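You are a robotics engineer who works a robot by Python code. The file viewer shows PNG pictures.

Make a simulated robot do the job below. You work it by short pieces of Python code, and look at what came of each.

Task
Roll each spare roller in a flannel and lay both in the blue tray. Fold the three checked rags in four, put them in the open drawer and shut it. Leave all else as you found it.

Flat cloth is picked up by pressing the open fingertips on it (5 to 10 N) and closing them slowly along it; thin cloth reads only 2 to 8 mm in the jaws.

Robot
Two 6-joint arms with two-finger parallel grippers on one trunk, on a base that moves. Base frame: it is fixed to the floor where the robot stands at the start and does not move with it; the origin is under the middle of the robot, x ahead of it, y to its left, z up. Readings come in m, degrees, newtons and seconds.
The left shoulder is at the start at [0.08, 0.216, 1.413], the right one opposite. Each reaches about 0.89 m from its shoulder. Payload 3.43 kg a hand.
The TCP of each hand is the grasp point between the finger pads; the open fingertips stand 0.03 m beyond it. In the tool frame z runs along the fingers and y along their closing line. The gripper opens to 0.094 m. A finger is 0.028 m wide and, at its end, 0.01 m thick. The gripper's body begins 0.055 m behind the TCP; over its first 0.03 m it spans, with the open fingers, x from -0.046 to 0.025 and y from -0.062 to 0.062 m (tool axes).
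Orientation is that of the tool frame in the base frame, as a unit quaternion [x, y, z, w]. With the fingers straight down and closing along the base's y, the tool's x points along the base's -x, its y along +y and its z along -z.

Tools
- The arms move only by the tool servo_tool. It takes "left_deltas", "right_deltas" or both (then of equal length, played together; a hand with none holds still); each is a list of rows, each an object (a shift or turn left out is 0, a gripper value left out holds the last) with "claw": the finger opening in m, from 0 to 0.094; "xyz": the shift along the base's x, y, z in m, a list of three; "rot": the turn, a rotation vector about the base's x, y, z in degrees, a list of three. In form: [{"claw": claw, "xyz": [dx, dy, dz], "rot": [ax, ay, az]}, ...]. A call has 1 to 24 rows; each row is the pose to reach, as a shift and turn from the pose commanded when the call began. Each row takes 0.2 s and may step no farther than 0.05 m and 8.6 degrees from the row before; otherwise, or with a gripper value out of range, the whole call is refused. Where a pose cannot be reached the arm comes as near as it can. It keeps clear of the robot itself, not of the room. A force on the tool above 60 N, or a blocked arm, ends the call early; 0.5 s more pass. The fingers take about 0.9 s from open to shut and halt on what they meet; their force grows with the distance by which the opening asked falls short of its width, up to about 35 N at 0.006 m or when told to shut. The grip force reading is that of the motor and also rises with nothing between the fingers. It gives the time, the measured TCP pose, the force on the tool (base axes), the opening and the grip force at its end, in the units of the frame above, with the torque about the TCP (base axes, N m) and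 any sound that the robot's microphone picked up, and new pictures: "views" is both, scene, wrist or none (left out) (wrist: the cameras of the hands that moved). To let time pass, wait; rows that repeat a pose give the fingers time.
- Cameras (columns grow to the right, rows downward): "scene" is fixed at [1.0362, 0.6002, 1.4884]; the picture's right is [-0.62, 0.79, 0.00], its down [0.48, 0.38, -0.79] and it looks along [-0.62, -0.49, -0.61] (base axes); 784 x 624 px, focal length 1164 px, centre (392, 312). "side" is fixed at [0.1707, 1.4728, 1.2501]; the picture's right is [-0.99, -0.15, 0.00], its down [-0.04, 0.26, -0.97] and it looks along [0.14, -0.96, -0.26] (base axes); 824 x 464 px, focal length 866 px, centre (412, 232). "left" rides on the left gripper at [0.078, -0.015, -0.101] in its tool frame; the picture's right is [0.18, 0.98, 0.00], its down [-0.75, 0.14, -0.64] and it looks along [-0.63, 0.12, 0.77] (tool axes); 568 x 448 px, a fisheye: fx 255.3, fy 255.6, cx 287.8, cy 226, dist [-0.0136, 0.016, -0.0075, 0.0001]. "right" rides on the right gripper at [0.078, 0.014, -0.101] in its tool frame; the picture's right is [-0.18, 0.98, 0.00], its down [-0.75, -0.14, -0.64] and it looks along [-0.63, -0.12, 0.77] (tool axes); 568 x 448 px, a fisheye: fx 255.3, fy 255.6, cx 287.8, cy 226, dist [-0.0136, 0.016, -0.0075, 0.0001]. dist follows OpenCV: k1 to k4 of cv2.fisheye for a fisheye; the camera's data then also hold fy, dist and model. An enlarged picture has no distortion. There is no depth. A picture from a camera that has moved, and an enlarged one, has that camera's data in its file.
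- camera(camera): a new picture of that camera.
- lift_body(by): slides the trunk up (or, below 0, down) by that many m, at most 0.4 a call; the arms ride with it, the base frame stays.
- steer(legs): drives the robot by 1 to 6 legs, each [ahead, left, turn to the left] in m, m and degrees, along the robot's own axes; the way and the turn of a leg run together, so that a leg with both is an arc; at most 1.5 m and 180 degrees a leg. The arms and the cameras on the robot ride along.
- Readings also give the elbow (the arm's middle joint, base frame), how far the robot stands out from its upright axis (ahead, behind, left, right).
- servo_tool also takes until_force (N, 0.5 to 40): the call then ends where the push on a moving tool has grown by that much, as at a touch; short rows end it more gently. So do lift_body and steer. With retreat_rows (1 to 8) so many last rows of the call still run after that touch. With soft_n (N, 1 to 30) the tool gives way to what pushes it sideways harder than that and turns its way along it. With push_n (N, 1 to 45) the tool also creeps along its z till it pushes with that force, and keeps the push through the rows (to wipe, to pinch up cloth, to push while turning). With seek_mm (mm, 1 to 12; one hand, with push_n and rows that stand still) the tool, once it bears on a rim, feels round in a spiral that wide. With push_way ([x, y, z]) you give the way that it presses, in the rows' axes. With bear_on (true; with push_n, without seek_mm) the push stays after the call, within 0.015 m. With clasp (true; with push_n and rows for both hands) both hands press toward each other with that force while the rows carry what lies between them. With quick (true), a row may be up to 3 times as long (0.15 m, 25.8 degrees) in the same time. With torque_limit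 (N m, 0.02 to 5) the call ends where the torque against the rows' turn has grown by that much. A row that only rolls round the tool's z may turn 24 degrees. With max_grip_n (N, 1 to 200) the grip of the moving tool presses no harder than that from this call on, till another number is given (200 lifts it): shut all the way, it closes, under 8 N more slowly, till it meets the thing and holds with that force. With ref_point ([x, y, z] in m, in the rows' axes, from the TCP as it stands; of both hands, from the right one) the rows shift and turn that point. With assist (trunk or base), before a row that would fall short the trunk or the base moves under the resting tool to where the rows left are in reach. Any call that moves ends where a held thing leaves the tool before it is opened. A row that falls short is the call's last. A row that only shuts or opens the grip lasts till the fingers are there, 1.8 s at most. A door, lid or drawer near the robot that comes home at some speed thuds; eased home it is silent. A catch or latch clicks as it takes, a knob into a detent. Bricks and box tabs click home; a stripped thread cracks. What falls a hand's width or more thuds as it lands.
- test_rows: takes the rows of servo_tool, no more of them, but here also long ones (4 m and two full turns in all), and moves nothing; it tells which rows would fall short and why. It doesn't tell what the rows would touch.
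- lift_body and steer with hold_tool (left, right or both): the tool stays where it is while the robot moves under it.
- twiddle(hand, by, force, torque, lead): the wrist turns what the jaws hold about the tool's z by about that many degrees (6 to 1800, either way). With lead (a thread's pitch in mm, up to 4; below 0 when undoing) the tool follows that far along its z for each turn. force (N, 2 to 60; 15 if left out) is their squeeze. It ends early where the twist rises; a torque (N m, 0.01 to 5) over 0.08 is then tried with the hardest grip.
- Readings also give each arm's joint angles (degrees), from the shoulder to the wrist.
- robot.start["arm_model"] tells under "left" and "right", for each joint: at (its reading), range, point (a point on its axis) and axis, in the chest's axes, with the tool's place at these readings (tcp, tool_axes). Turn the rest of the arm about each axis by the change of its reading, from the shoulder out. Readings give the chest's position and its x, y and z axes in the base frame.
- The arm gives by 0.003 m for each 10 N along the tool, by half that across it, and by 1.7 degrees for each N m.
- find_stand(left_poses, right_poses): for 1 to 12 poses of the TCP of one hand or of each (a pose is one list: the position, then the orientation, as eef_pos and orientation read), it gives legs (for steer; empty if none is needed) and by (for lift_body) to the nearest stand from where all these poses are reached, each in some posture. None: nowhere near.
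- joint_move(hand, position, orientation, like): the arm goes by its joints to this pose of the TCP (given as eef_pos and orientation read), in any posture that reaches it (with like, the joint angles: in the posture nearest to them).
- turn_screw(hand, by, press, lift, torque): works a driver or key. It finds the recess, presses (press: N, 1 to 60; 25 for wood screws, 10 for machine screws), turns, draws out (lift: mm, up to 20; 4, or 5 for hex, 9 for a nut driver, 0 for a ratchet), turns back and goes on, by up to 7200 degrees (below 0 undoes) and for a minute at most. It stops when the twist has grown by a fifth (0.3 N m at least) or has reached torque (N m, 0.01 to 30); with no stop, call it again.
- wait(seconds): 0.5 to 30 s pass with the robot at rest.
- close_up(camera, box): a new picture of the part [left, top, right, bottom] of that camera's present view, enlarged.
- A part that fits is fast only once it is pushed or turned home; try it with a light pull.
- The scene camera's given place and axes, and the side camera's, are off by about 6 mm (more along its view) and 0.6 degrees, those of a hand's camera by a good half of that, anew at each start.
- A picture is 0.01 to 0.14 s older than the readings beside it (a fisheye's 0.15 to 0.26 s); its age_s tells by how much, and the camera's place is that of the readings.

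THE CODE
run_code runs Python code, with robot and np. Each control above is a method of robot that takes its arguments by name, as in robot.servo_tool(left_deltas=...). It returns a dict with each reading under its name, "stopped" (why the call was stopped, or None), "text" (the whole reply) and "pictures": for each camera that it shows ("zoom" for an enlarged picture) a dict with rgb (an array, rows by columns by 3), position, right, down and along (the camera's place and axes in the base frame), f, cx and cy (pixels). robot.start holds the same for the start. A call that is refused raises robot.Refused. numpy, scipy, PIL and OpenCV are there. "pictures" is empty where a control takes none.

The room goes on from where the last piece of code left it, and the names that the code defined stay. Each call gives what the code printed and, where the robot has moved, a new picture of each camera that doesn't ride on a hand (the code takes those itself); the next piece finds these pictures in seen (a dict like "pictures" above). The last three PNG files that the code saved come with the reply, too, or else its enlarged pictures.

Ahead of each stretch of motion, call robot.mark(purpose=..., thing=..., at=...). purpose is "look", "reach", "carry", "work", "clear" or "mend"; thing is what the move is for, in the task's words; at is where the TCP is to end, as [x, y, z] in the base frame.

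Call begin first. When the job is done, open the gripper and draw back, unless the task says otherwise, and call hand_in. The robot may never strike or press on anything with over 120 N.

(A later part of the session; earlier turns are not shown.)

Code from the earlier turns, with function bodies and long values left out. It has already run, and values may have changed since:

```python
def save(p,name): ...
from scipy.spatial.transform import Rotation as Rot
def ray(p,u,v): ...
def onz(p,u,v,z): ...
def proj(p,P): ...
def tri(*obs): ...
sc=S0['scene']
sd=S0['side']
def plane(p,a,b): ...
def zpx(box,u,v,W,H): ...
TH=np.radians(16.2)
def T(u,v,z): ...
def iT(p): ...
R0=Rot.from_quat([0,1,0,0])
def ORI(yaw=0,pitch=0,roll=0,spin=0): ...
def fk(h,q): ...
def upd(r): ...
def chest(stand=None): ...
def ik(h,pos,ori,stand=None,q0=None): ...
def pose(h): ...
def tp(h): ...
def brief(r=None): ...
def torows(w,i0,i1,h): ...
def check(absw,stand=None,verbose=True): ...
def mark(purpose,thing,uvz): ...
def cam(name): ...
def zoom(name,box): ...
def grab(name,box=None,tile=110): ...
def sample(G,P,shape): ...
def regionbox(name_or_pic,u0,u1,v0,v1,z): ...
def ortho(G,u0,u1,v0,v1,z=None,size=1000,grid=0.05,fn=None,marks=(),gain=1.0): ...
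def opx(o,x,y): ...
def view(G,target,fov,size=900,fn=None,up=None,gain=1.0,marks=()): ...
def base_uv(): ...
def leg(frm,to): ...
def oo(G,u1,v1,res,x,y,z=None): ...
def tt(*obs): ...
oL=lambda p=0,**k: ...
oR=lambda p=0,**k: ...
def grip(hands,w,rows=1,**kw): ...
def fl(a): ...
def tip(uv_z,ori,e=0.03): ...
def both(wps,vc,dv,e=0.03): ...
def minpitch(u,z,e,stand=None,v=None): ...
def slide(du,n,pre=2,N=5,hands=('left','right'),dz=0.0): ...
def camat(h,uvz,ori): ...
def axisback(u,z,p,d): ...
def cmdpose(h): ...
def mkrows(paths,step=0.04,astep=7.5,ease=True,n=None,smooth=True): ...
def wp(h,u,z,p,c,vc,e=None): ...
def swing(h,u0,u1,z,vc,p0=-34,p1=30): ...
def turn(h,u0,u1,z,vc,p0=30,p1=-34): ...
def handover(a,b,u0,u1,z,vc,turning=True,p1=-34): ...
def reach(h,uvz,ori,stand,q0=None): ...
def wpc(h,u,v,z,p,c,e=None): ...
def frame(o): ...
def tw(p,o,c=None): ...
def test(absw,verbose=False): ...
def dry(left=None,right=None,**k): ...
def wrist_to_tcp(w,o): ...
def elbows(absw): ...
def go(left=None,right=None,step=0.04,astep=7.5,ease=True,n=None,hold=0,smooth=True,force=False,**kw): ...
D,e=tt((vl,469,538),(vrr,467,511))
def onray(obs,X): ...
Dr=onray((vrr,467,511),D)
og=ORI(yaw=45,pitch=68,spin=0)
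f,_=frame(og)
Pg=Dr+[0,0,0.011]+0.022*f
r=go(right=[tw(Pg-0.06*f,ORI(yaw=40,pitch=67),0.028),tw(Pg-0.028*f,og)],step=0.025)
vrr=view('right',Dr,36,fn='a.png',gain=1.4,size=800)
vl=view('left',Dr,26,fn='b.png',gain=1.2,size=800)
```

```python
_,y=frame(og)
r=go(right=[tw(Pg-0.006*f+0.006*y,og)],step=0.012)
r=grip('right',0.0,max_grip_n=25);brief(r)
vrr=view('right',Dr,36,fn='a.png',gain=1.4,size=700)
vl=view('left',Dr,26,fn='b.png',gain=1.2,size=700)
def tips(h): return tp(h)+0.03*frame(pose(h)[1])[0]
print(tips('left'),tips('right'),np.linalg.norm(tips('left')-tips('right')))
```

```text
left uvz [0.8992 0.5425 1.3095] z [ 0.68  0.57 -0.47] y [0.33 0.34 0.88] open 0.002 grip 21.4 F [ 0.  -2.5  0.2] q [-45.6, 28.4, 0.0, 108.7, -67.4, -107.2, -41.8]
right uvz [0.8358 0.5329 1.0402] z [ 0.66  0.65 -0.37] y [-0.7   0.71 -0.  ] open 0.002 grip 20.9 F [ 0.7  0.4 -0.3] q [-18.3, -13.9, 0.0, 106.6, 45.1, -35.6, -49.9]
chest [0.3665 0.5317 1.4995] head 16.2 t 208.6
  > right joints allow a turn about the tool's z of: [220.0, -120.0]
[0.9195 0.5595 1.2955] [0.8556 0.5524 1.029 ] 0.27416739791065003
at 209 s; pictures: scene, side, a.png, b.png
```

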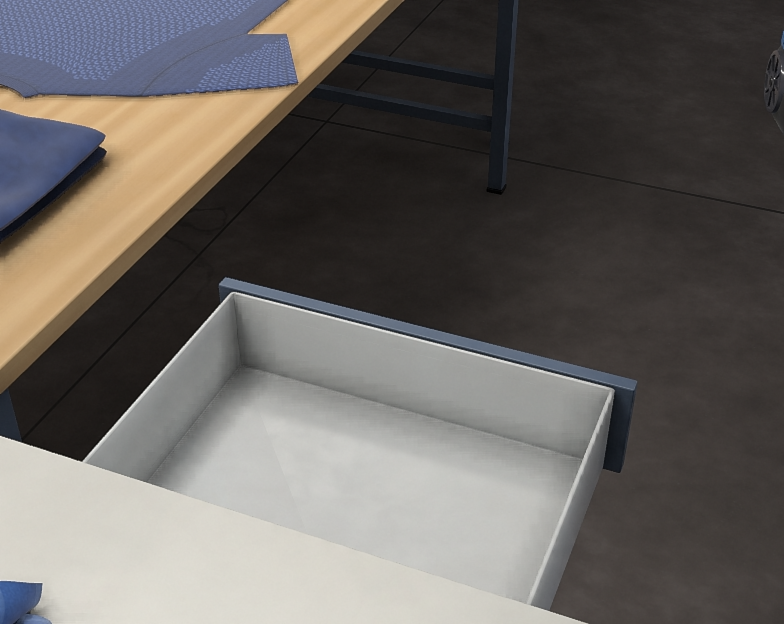

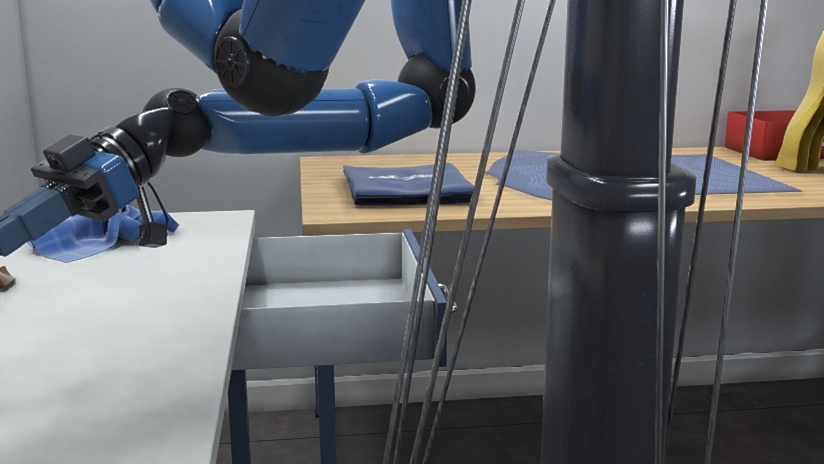

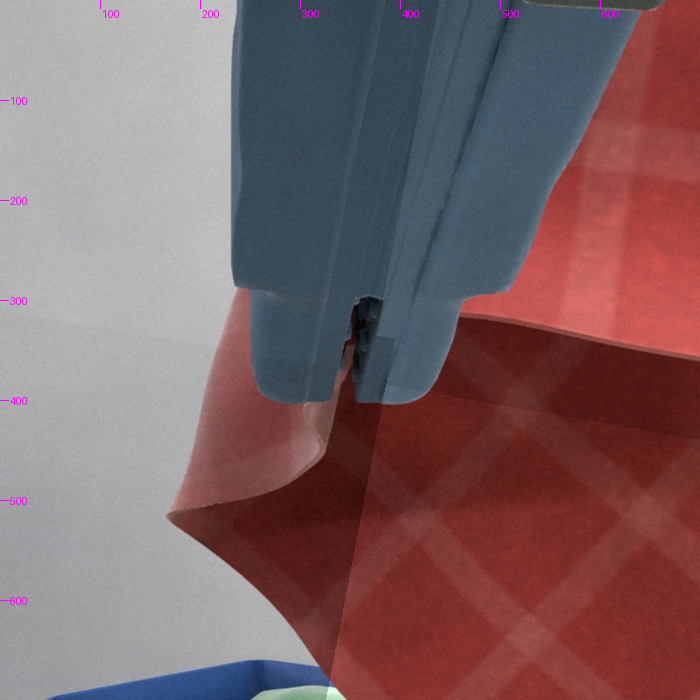

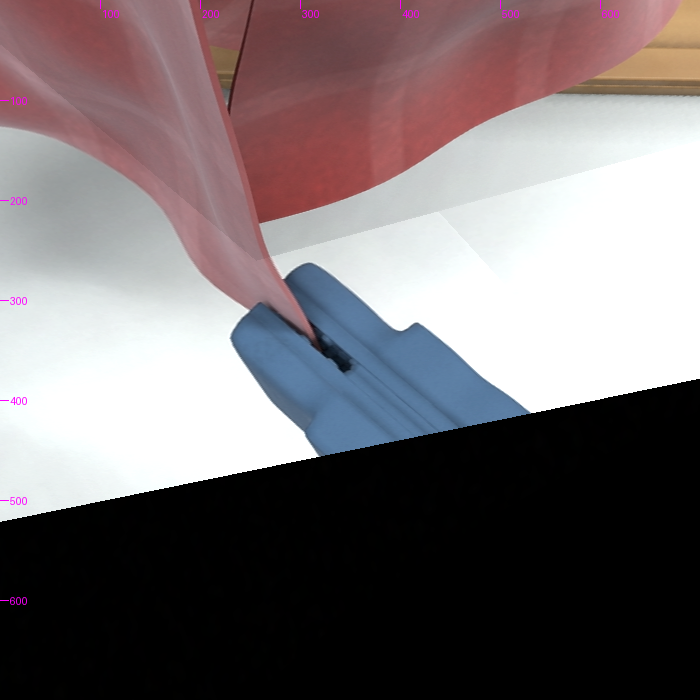

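```python
def ORP(pitch=0,roll=0,spin=0,yaw=0):
    return Rot.from_euler('z',np.degrees(TH)+yaw,degrees=True)*Rot.from_euler('y',-pitch,degrees=True)*Rot.from_euler('x',roll,degrees=True)*Rot.from_euler('z',spin,degrees=True)*R0
VR=0.46;HW=0.134
hL=lambda p:ORP(p,-25,90);hR=lambda p:ORP(p,0,90)
pl=[tw((0.92,0.575,1.28),ORI(yaw=20,pitch=55,spin=-30)),tw((0.92,0.59,1.235),ORI(yaw=-5,pitch=45,spin=40)),tw((0.92,VR+HW,1.18),hL(32))]
pr=[tw((0.88,0.47,1.085),ORI(yaw=35,pitch=52,spin=22)),tw((0.905,0.385,1.145),ORI(yaw=18,pitch=40,spin=55)),tw((0.92,VR-HW,1.18),hR(32))]
a=mkrows({'left':pl,'right':pr});check(a);r=test(a,True)
def seps(a): return np.round([np.linalg.norm(l[0]+0.03*frame(l[1])[0]-r_[0]-0.03*frame(r_[1])[0]) for l,r_ in zip(a['left'],a['right'])],3)
print(seps(a))
if 'fall short' not in r['text'] and seps(a).max()<0.278:
    mark('work','red checked rag',pr[-1][0])
    r=go(left=pl,right=pr,step=0.035,astep=7.8);brief(r)
    r=upd(robot.wait(seconds=0.8))
    save(cam('right'),'r.png');save(cam('left'),'l.png')
```

```text
left rows 24 maxerr 0.0 bad [] qmin [ -45.5   13.3    0.   108.6  -67.3 -107.6  -41.7] qmax [  -8.3   28.4    0.   130.6   20.7 -100.9  101.7] maxdq 6.8
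right rows 24 maxerr 0.0 bad [] qmin [ -18.3  -13.9    0.   106.6   -1.  -108.9  -88.9] qmax [ -1.8  13.6   0.  129.1  44.9 -35.6 -45.8] maxdq 4.7
every row is in reach
[0.274 0.269 0.26  0.251 0.243 0.236 0.23  0.226 0.222 0.218 0.216 0.215 0.215 0.217 0.22  0.224 0.228 0.233 0.238 0.244 0.249 0.255 0.26  0.266
 0.268]
left uvz [0.9056 0.6072 1.2027] z [ 0.48 -0.42 -0.77] y [-0.85 -0.01 -0.53] open 0.002 grip 21.1 F [ 0.2 -1.3  0.5] q [-8.3, 13.1, 0.0, 123.5, 20.7, -100.6, 102.0]
right uvz [0.9036 0.3263 1.2053] z [ 0.53  0.   -0.85] y [-0.85  0.   -0.53] open 0.002 grip 21.0 F [ 1.   1.1 -2.1] q [-1.8, 13.7, 0.0, 127.4, -0.9, -109.3, -88.7]
chest [0.3666 0.5318 1.4995] head 16.1 t 214.2
  > left joints allow a turn about the tool's z of: [270.0, -70.0]
  > right joints allow a turn about the tool's z of: [260.0, -80.0]
at 216 s; pictures: scene, side, r.png, l.png
```

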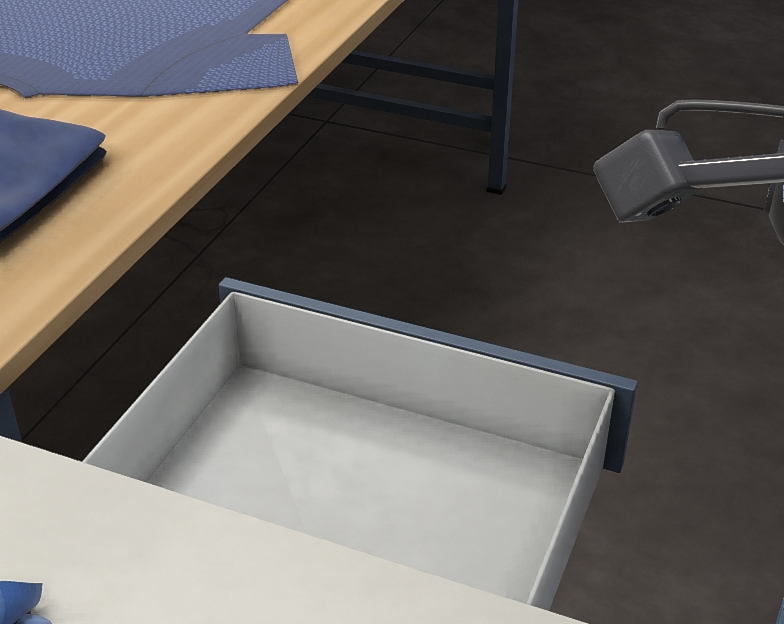

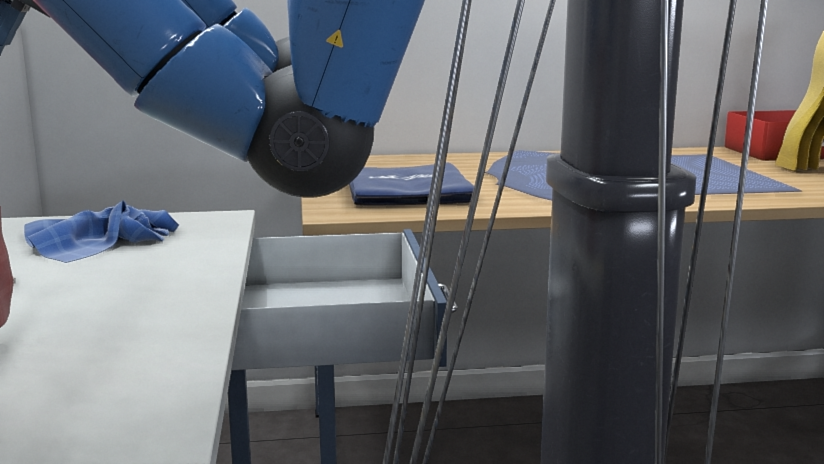

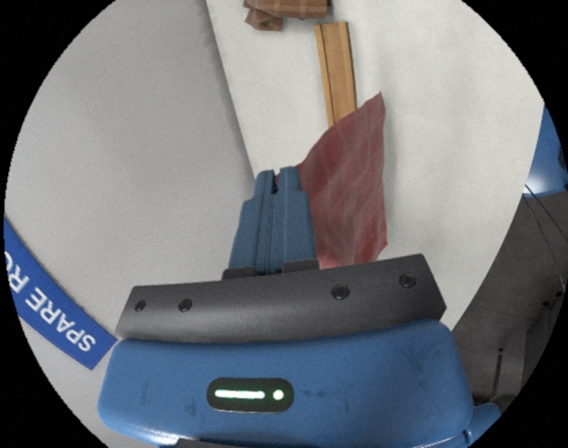

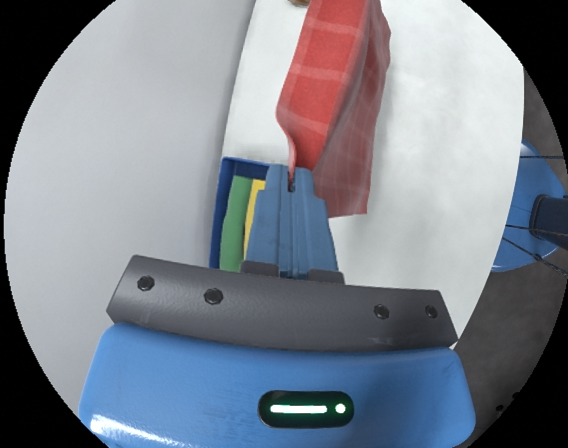

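```python
vrr=view('right',(0.92,0.42,0.97),70,fn='a.png',gain=1.4,size=900,up=(1,0,0))
vl=view('left',(0.92,0.50,0.97),80,fn='b.png',gain=1.1,size=900,up=(1,0,0))
```

```text
at 216 s; pictures: a.png, b.png
```

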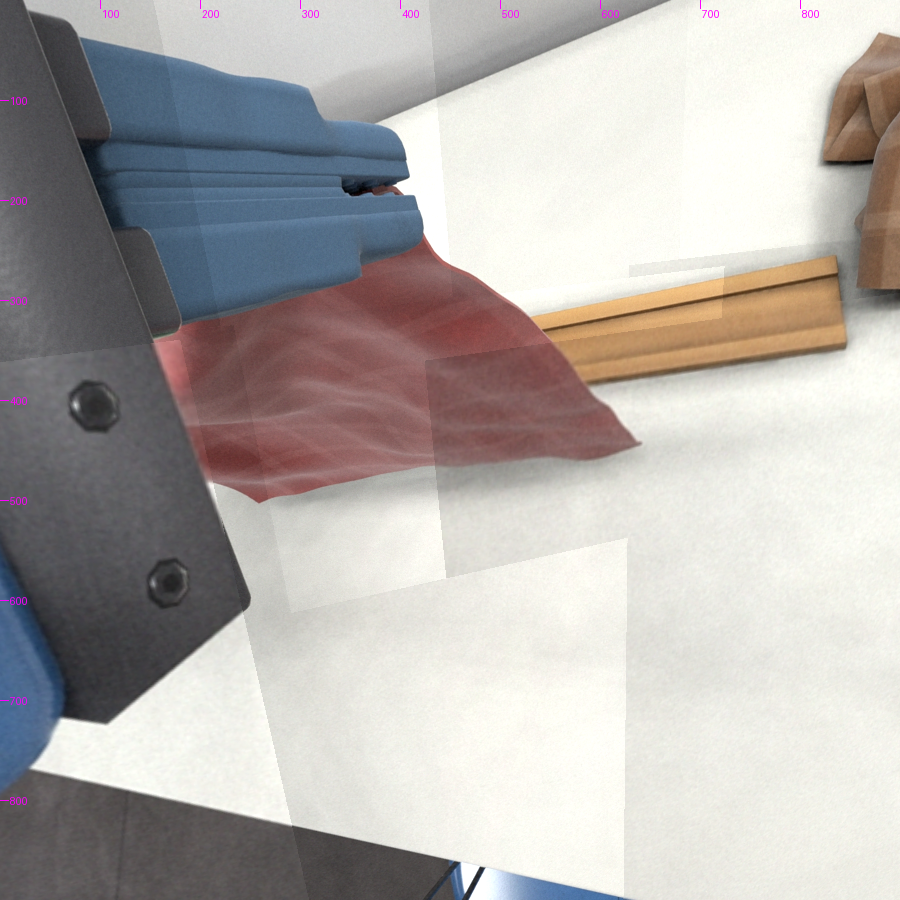

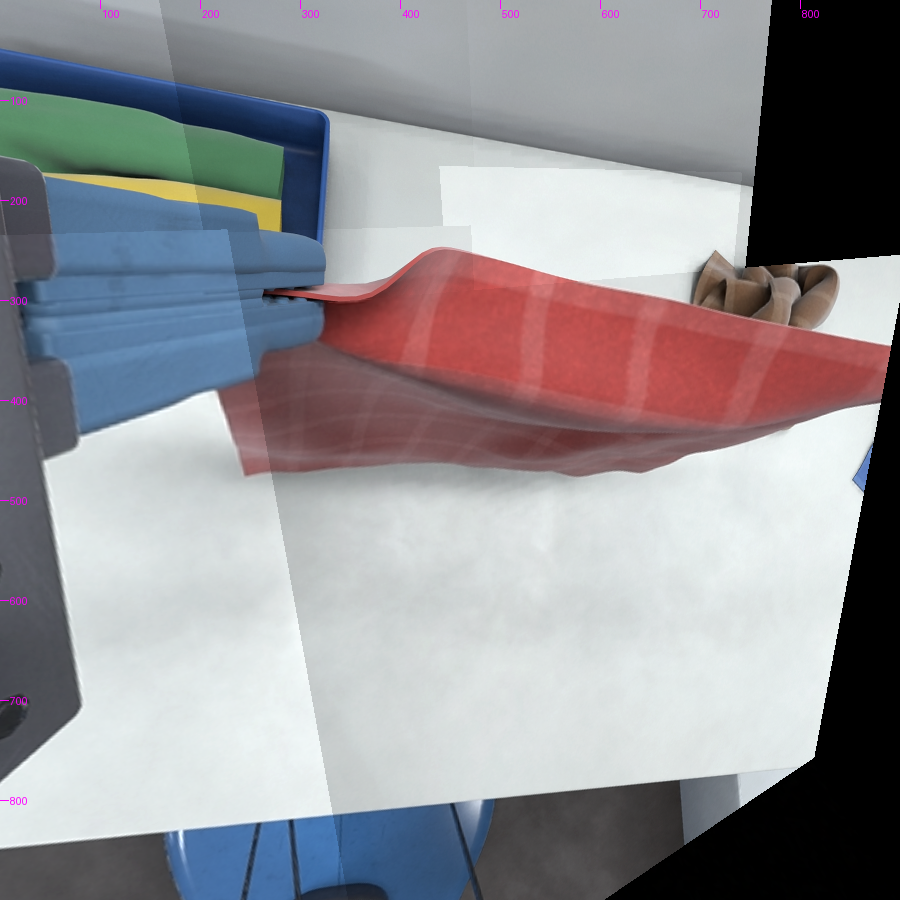

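```python
HW=0.138
def lr(wps,vc,hw,fl_=None,fr_=None):
    fl_=fl_ or hL;fr_=fr_ or hR
    return dict(left=[tw((u,vc+hw,z),fl_(p)) for u,z,p in wps],right=[tw((u,vc-hw,z),fr_(p)) for u,z,p in wps])
w=[(0.905,1.14,30),(0.80,1.055,22),(0.67,0.975,14)]
P=lr(w,VR,HW);mark('work','red checked rag',P['right'][-1][0])
r=go(**P,step=0.025);brief(r)
save(zoom('side',[0,150,330,464]),'s.png')
o=ortho('right',0.62,1.0,0.22,0.70,fn='a.png',size=800,grid=0.02,gain=1.2)
o=ortho('left',0.62,1.0,0.22,0.70,fn='b.png',size=800,grid=0.02)
```

```text
left uvz [0.6642 0.6112 1.0015] z [ 0.21 -0.43 -0.88] y [-0.97  0.   -0.23] open 0.002 grip 21.1 F [-0.3 -0.6 -0.4] q [-15.5, -28.2, 0.0, 128.3, 20.9, -80.9, 102.7]
right uvz [0.6635 0.3219 1.0045] z [ 0.24 -0.   -0.97] y [-0.97 -0.   -0.24] open 0.002 grip 21.4 F [ 1.2  0.3 -1. ] q [-2.5, -30.1, 0.0, 133.2, -0.8, -89.2, -87.8]
chest [0.367  0.5316 1.4995] head 16.2 t 219.6
  > left joints allow a turn about the tool's z of: [270.0, -70.0]
  > right joints allow a turn about the tool's z of: [260.0, -80.0]
at 220 s; pictures: scene, side, s.png, a.png, b.png
```

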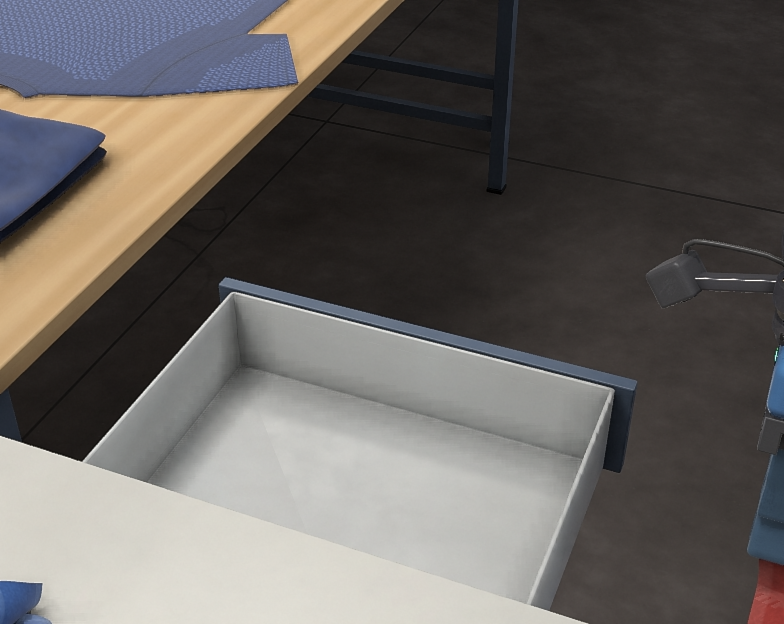

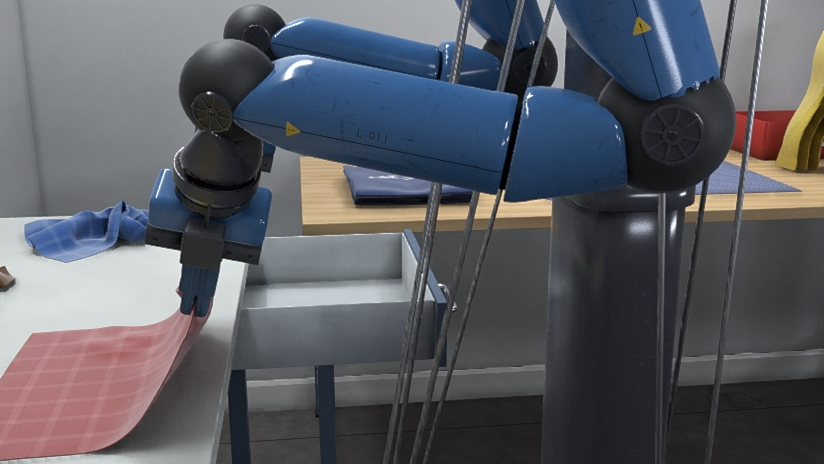

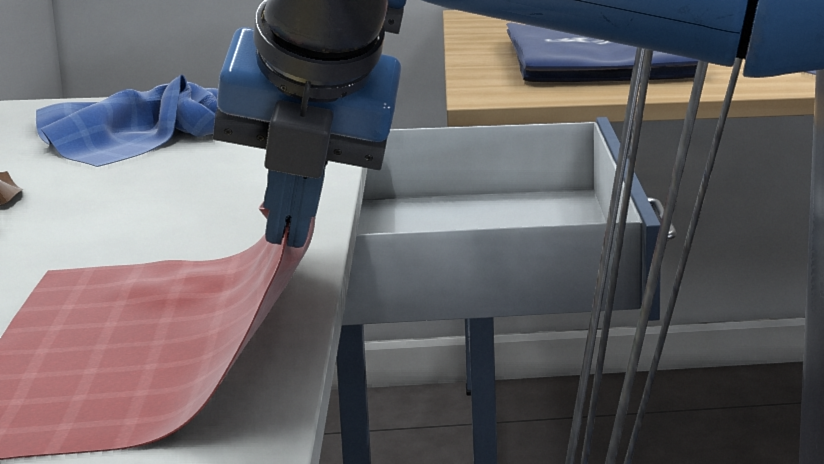

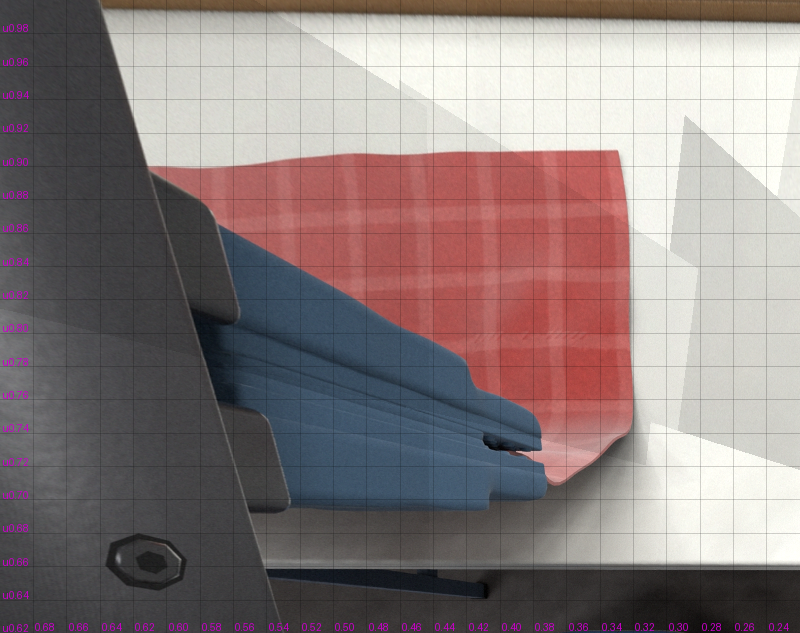

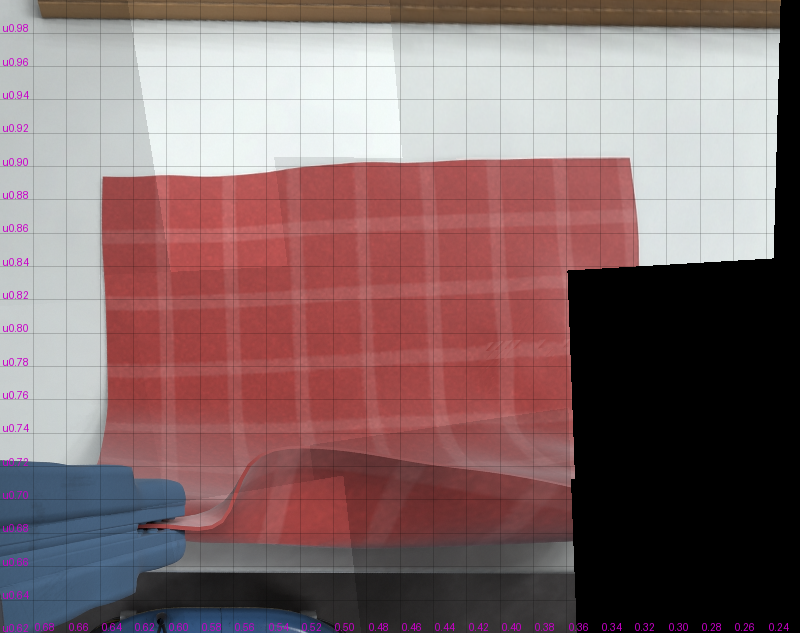

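```python
zs=zoom('side',[0,150,330,464])
def onv(p,x,y,v):
    o,d=ray(p,x,y);o=iT(o);d=iT(d);return o+d*(v-o[1])/d[1]
pts=np.array([onv(zs,x,y,0.617) for x,y in[(0,457),(130,447),(175,430),(215,385),(255,310),(282,250)]]);print(pts)
print('length',0.894-pts[0,0]+np.linalg.norm(np.diff(pts,axis=0),axis=1).sum())
pl=[tw((0.74,0.603,0.978),hL(2)),tw((0.82,0.603,0.94),hL(-10)),tw((0.868,0.603,0.888),hL(-17)),tw((0.880,0.603,0.866),hL(-20))]
pr=[tw((0.748,0.318,0.978),hR(2)),tw((0.832,0.318,0.938),hR(-10)),tw((0.882,0.318,0.884),hR(-17)),tw((0.895,0.318,0.860),hR(-20))]
mark('work','red checked rag',pr[-1][0])
r=go(left=pl,right=pr,step=0.022);brief(r)
save(zoom('side',[0,280,240,464]),'s.png')
o=ortho('right',0.68,0.96,0.24,0.56,fn='a.png',size=800,grid=0.02,gain=1.2)
o=ortho('left',0.68,0.96,0.40,0.70,fn='b.png',size=800,grid=0.02)
```

```text
[[0.8493 0.617  0.8468]
 [0.7725 0.617  0.8478]
 [0.7446 0.617  0.8574]
 [0.7182 0.617  0.8863]
 [0.6907 0.617  0.9348]
 [0.6721 0.617  0.973 ]]
length 0.2883977520841593
left uvz [0.8892 0.6151 0.8915] z [-0.31 -0.42 -0.85] y [-0.94  0.    0.34] open 0.002 grip 21.2 F [ 0.4 -1.3  1.1] q [-5.1, 31.6, 0.0, 38.4, 26.5, -87.7, 94.2]
right uvz [0.9052 0.3178 0.888 ] z [-0.33  0.   -0.94] y [-0.94 -0.    0.33] open 0.002 grip 21.4 F [ 1.8  1.6 -0.8] q [-0.3, 36.2, 0.0, 33.0, 0.3, -88.7, -89.9]
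chest [0.3668 0.5318 1.4995] head 16.1 t 223.4
  > left joints allow a turn about the tool's z of: [260.0, -70.0]
  > right joints allow a turn about the tool's z of: [260.0, -80.0]
at 224 s; pictures: scene, side, s.png, a.png, b.png
```

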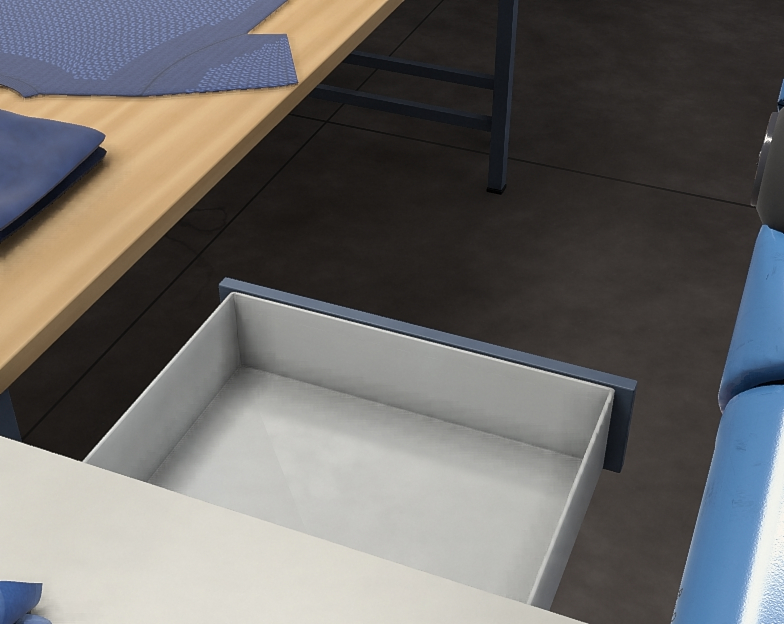

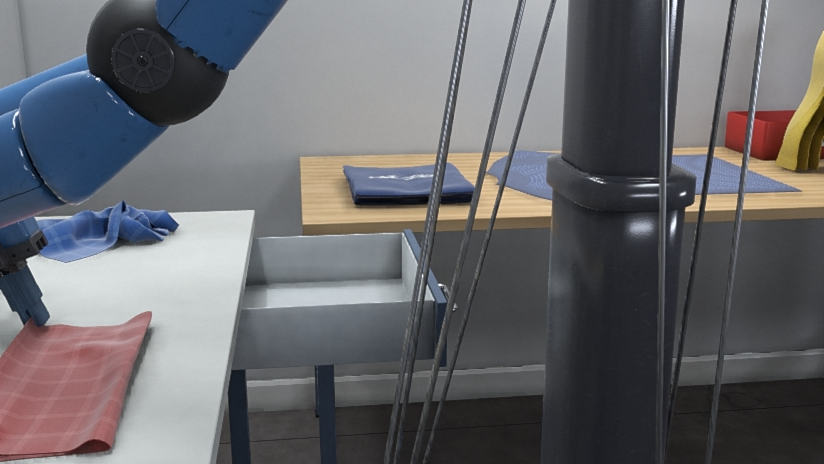

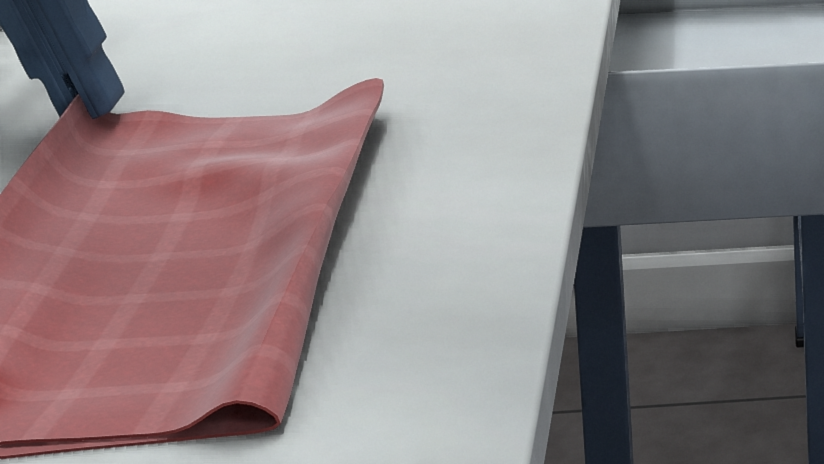

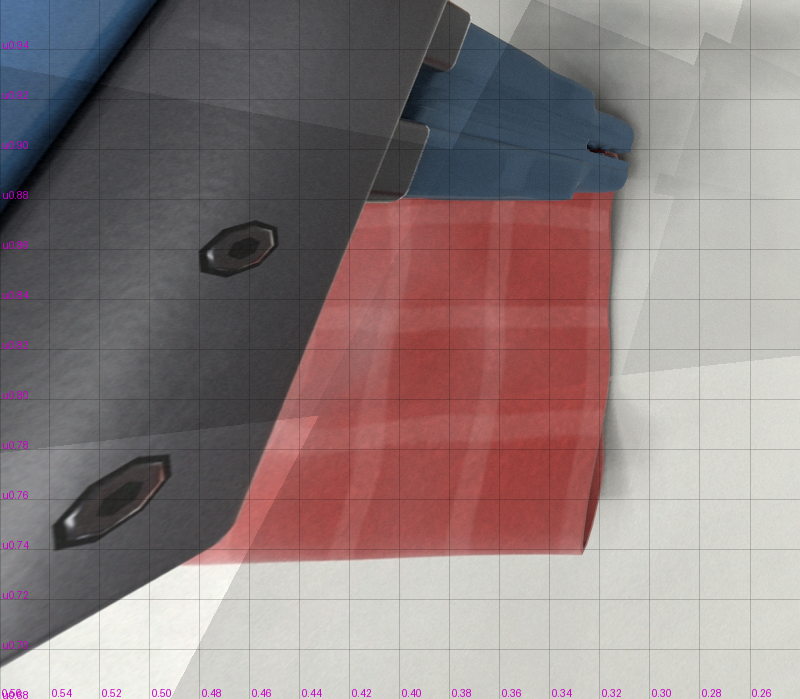

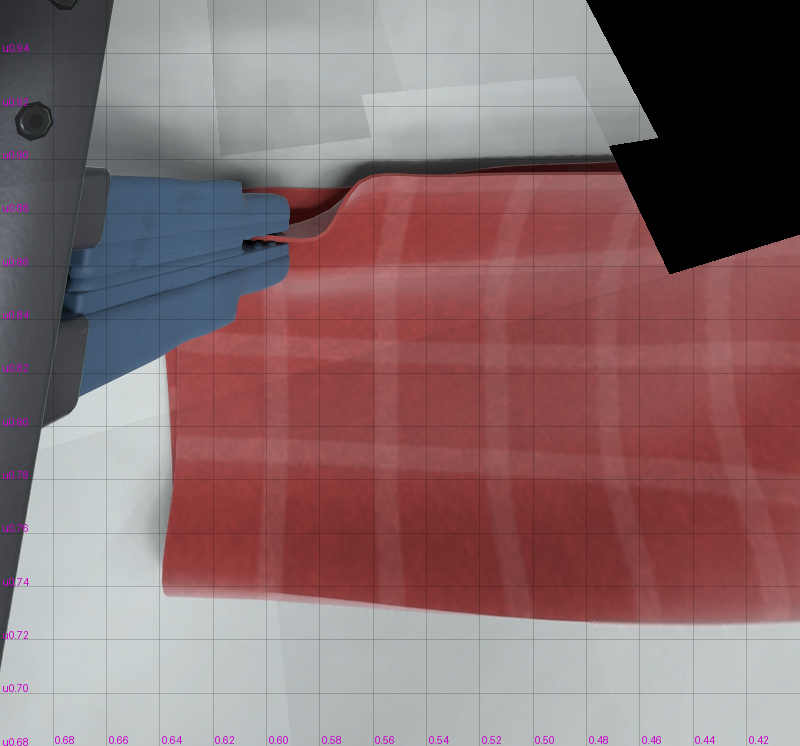

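```python
mark('clear','red checked rag',(0.905,0.32,0.93))
r=go(left=[tw((0.884,0.603,0.869),hL(-20),0.03)],right=[tw((0.899,0.318,0.864),hR(-20),0.03)],n=2,hold=1)
r=go(left=[tw((0.896,0.604,0.885),hL(-17)),tw((0.88,0.60,0.94),ORP(-3,-12,65),0.044)],right=[tw((0.909,0.317,0.881),hR(-17)),tw((0.895,0.325,0.94),ORP(-5,0,110),0.044)],step=0.025);brief(r)
save(zoom('side',[0,280,240,464]),'s.png')
o=ortho('right',0.68,0.96,0.24,0.56,fn='a.png',size=800,grid=0.02,gain=1.2)
o=ortho('left',0.68,0.96,0.40,0.70,fn='b.png',size=800,grid=0.02)
for tilt in(0,8,14,20):
    for ft in(0,-6):
        a=mkrows({'left':[tw((0.80,0.53,0.92),ORP(tilt,0,25)),tw((0.767,0.462,0.852),ORP(tilt,0,0))],'right':[tw((0.885,0.41,0.92),ORP(ft,0,155)),tw((0.88,0.462,0.852),ORP(ft,0,180))]})
        print(tilt,ft,test(a)['text'][:200])
```

```text
left uvz [0.8811 0.6058 0.9697] z [-0.04 -0.21 -0.98] y [-0.91  0.41 -0.05] open 0.0441 grip 0.0 F [ 0.2  0.  -2.1] q [-12.4, 15.7, 0.0, 82.7, 12.4, -98.0, 79.7]
right uvz [0.8973 0.3252 0.9701] z [-0.09 -0.   -1.  ] y [-0.93 -0.35  0.08] open 0.0438 grip 0.0 F [ 1.   0.7 -1. ] q [-1.4, 18.4, 0.0, 79.6, -0.1, -102.9, -109.0]
chest [0.3672 0.5318 1.4995] head 16.2 t 226.8
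  > left joints allow a turn about the tool's z of: [250.0, -90.0]
  > right joints allow a turn about the tool's z of: [280.0, -60.0]
0 0 left hand would fall short: row 10 (row 10: the arm would meet the other arm; short by 0.023 m and 5.0 degrees; another posture of the arm reaches the last pose; with assist the robot looks for a plac
0 -6 left hand would fall short: row 10, 11 (row 10: the arm would meet the other arm; short by 0.03 m and 6.0 degrees; another posture of the arm reaches the last pose; with assist the robot looks for a p
8 0 left hand would fall short: row 10 (row 10: the arm would meet the other arm; short by 0.012 m and 3.0 degrees; another posture of the arm reaches the last pose; with assist the robot looks for a plac
8 -6 left hand would fall short: row 10, 11 (row 10: the arm would meet the other arm; short by 0.019 m and 4.0 degrees; another posture of the arm reaches the last pose; with assist the robot looks for a 
14 0 left hand would fall short: row 10, 11 (row 10: the arm would meet the other arm; short by 0.013 m and 3.0 degrees; another posture of the arm reaches the last pose; with assist the robot looks for a 
14 -6 left hand would fall short: row 10, 11 (row 10: the arm would meet the other arm; short by 0.004 m and 1.0 degrees; another posture of the arm reaches the last pose; with assist the robot looks for a 
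20 0 left hand would fall short: row 11 (row 11: the arm would meet the other arm; short by 0.009 m and 2.0 degrees; another posture of the arm reaches the last pose; with assist the robot looks for a plac
20 -6 every row is in reach
at 227 s; pictures: scene, side, s.png, a.png, b.png
```

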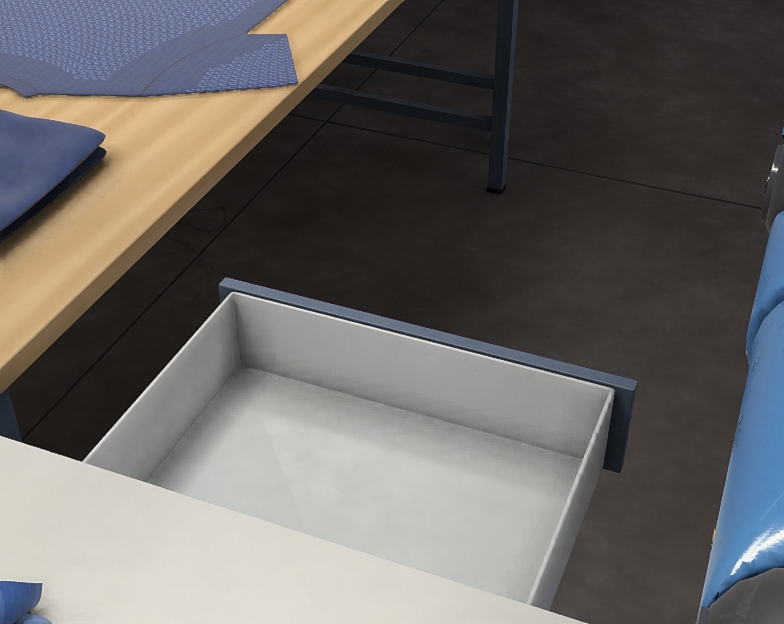

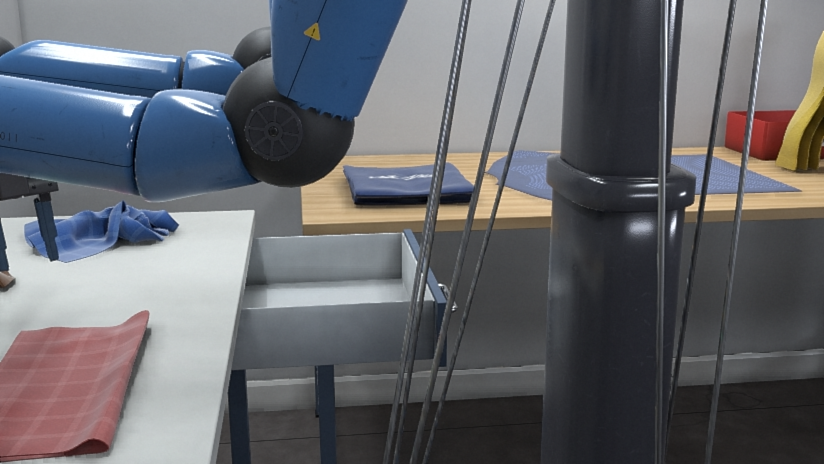

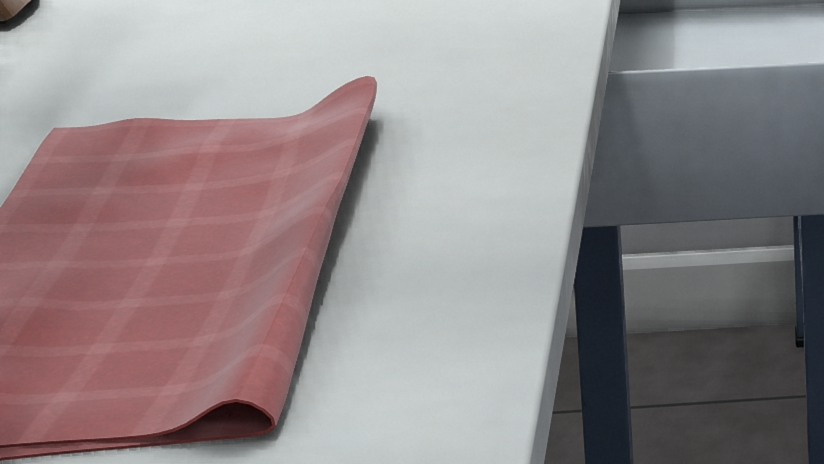

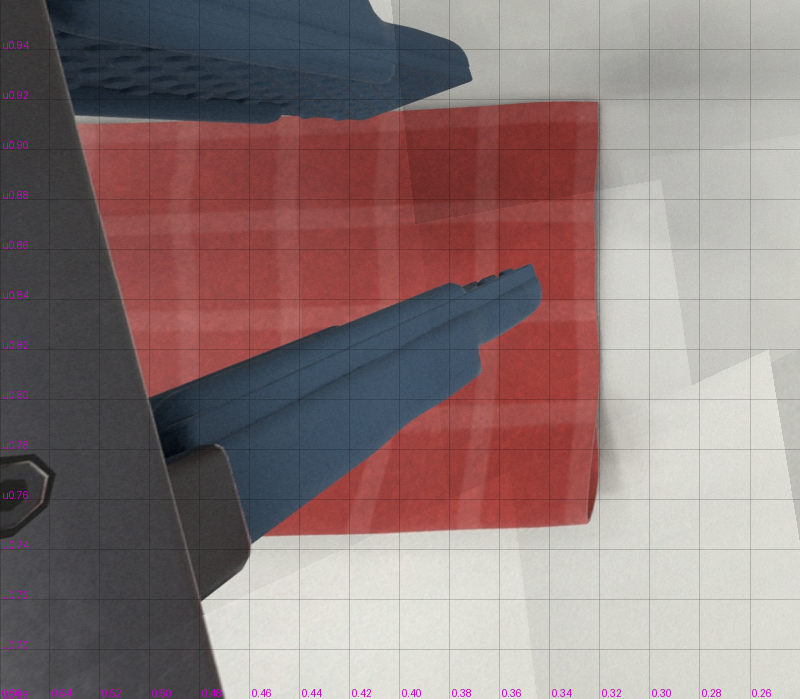

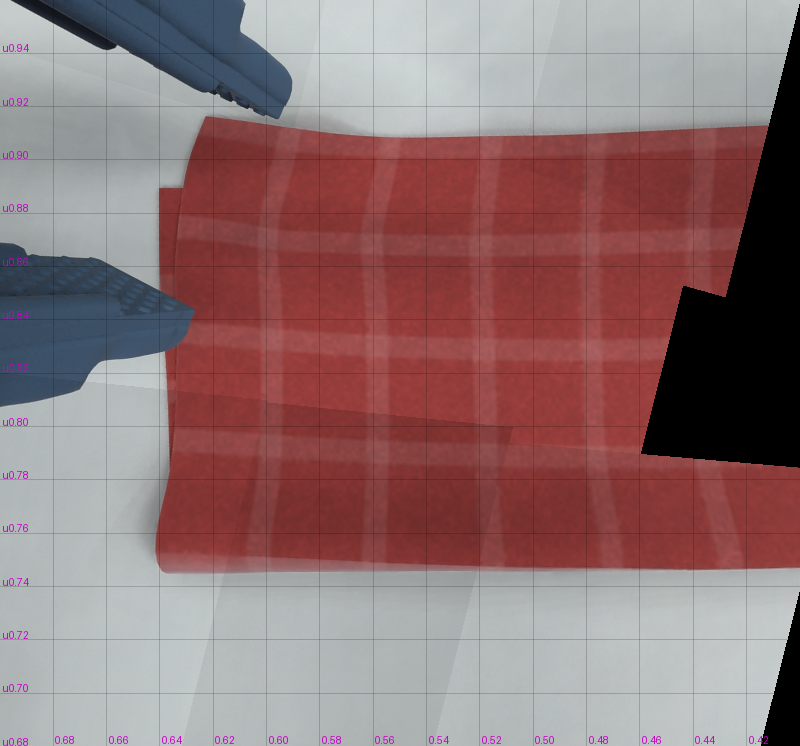

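```python
VM=0.460
oN=ORP(20,0,0);oF=ORP(-6,0,180)
pl=[tw((0.80,0.53,0.925),ORP(16,0,25)),tw((0.771,VM+0.003,0.885),ORP(20,0,3)),tw((0.769,VM,0.860),oN)]
pr=[tw((0.887,0.41,0.925),ORP(-6,0,155)),tw((0.882,VM-0.003,0.882),ORP(-6,0,177)),tw((0.882,VM,0.857),oF)]
mark('reach','red checked rag',pr[-1][0])
r=go(left=pl,right=pr,step=0.03);brief(r)
save(zoom('side',[0,280,240,464]),'s.png');save(cam('left'),'l.png');save(cam('right'),'r.png')
```

```text
left rows 12 maxerr 0.0 bad [] qmin [-49.8   0.7   0.   82.1 -15.9 -97.9  52.8] qmax [-12.4  15.7   0.   98.4  12.4 -73.3  79.7] maxdq 4.7
right rows 12 maxerr 0.0 bad [] qmin [ -17.5   18.4    0.    57.5   -0.1 -103.  -162.8] qmax [  -1.4   22.9    0.    79.5    1.8  -86.1 -109. ] maxdq 5.5
left elbow radius [0.281, 0.274, 0.26, 0.248, 0.239, 0.231, 0.226, 0.222, 0.22, 0.215, 0.21, 0.208, 0.207]
right elbow radius [0.312, 0.311, 0.309, 0.306, 0.304, 0.301, 0.299, 0.297, 0.294, 0.292, 0.291, 0.293, 0.296]
Traceback (most recent call last):
  File "code74", line 6, in <module>
    r=go(left=pl,right=pr,step=0.03);brief(r)
  File "code64", line 8, in go
    check(absw);elbows(absw);raise RuntimeError(t['text'])
                             ^^^^^^^^^^^^^^^^^^^^^^^^^^^^^
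RuntimeError: left hand would fall short: row 10, 11 (row 10: the arm would meet the other arm; short by 0.006 m and 1.0 degrees; another posture of the arm reaches the last pose; with assist the robot looks for a place from which the rows are in reach)
right hand would fall short: row 11 (row 11: the arm would meet the other arm; short by 0.012 m and 3.0 degrees; another posture of the arm reaches the last pose; with assist the robot looks for a place from which the rows are in reach)
at 227 s; pictures: scene, side
```

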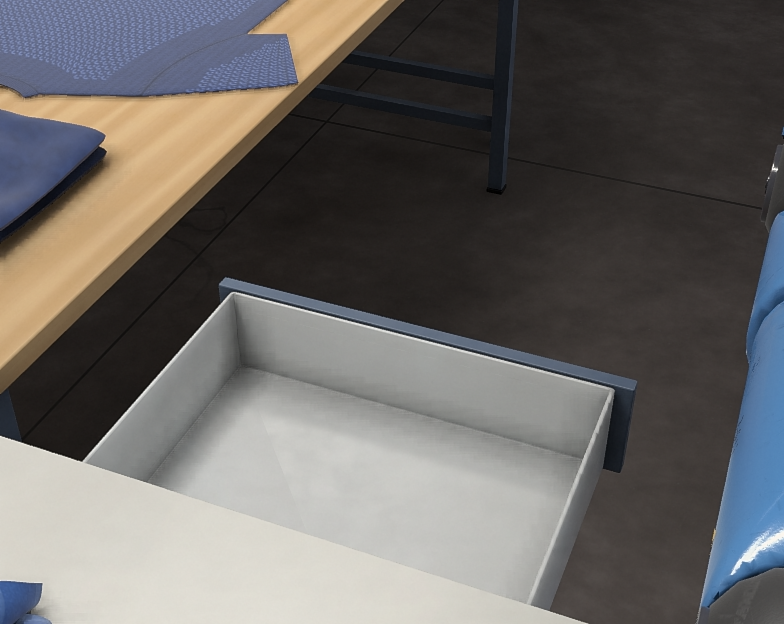

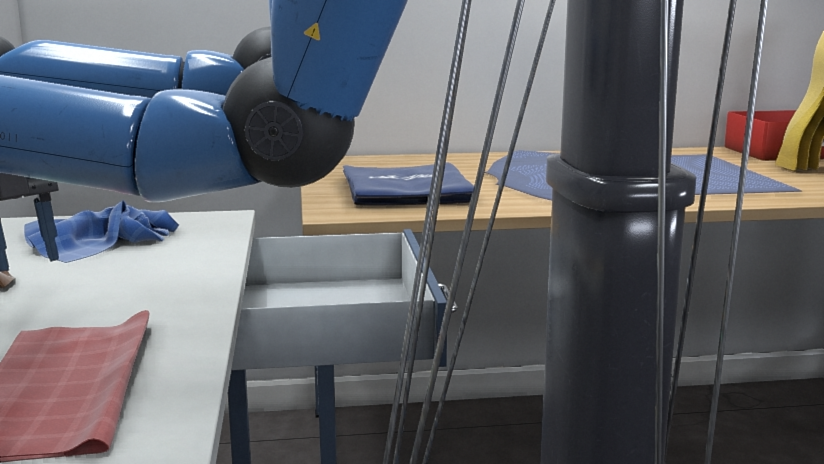

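```python
vq=view('right',(0.45,0.5,0.65),70,fn='a.png',gain=2.0,size=900)
vq2=view('left',(0.45,0.5,0.65),70,fn='b.png',gain=1.6,size=900)
scn=cam('scene');sdn=cam('side')
print('panel top L',tt((sc,636,382),(sd,447,301)),'panel top R',tt((sc,226,279),(sd,411,230)))
print('box top L',tt((sc,612,390),(sd,434,301)),'box top R',tt((sc,234,293),(sd,403,234)))
print('floor R front',tt((sc,243,367),(sd,403,278)))
print('floor L front',[iT(onz(sc,581,459,z)) for z in(0.72,0.73,0.74)])
print('panel bottom L',tt((sc,622,470),(sd,447,366)))
```

```text
panel top L (array([0.3658, 0.1956, 0.8223]), array([0.0051, 0.0051])) panel top R (array([ 0.3632, -0.2113,  0.8213]), array([0.0054, 0.0054]))
box top L (array([0.3813, 0.1783, 0.8181]), array([0.0038, 0.0038])) box top R (array([ 0.3802, -0.1935,  0.8197]), array([0.0044, 0.0044]))
floor R front (array([ 0.3826, -0.19  ,  0.7321]), array([0.0067, 0.0067]))
floor L front [array([0.3793, 0.1598, 0.72  ]), array([0.3894, 0.1615, 0.73  ]), array([0.3996, 0.1631, 0.74  ])]
panel bottom L (array([0.3666, 0.1961, 0.7184]), array([0.0077, 0.0077]))
at 227 s; pictures: a.png, b.png
```

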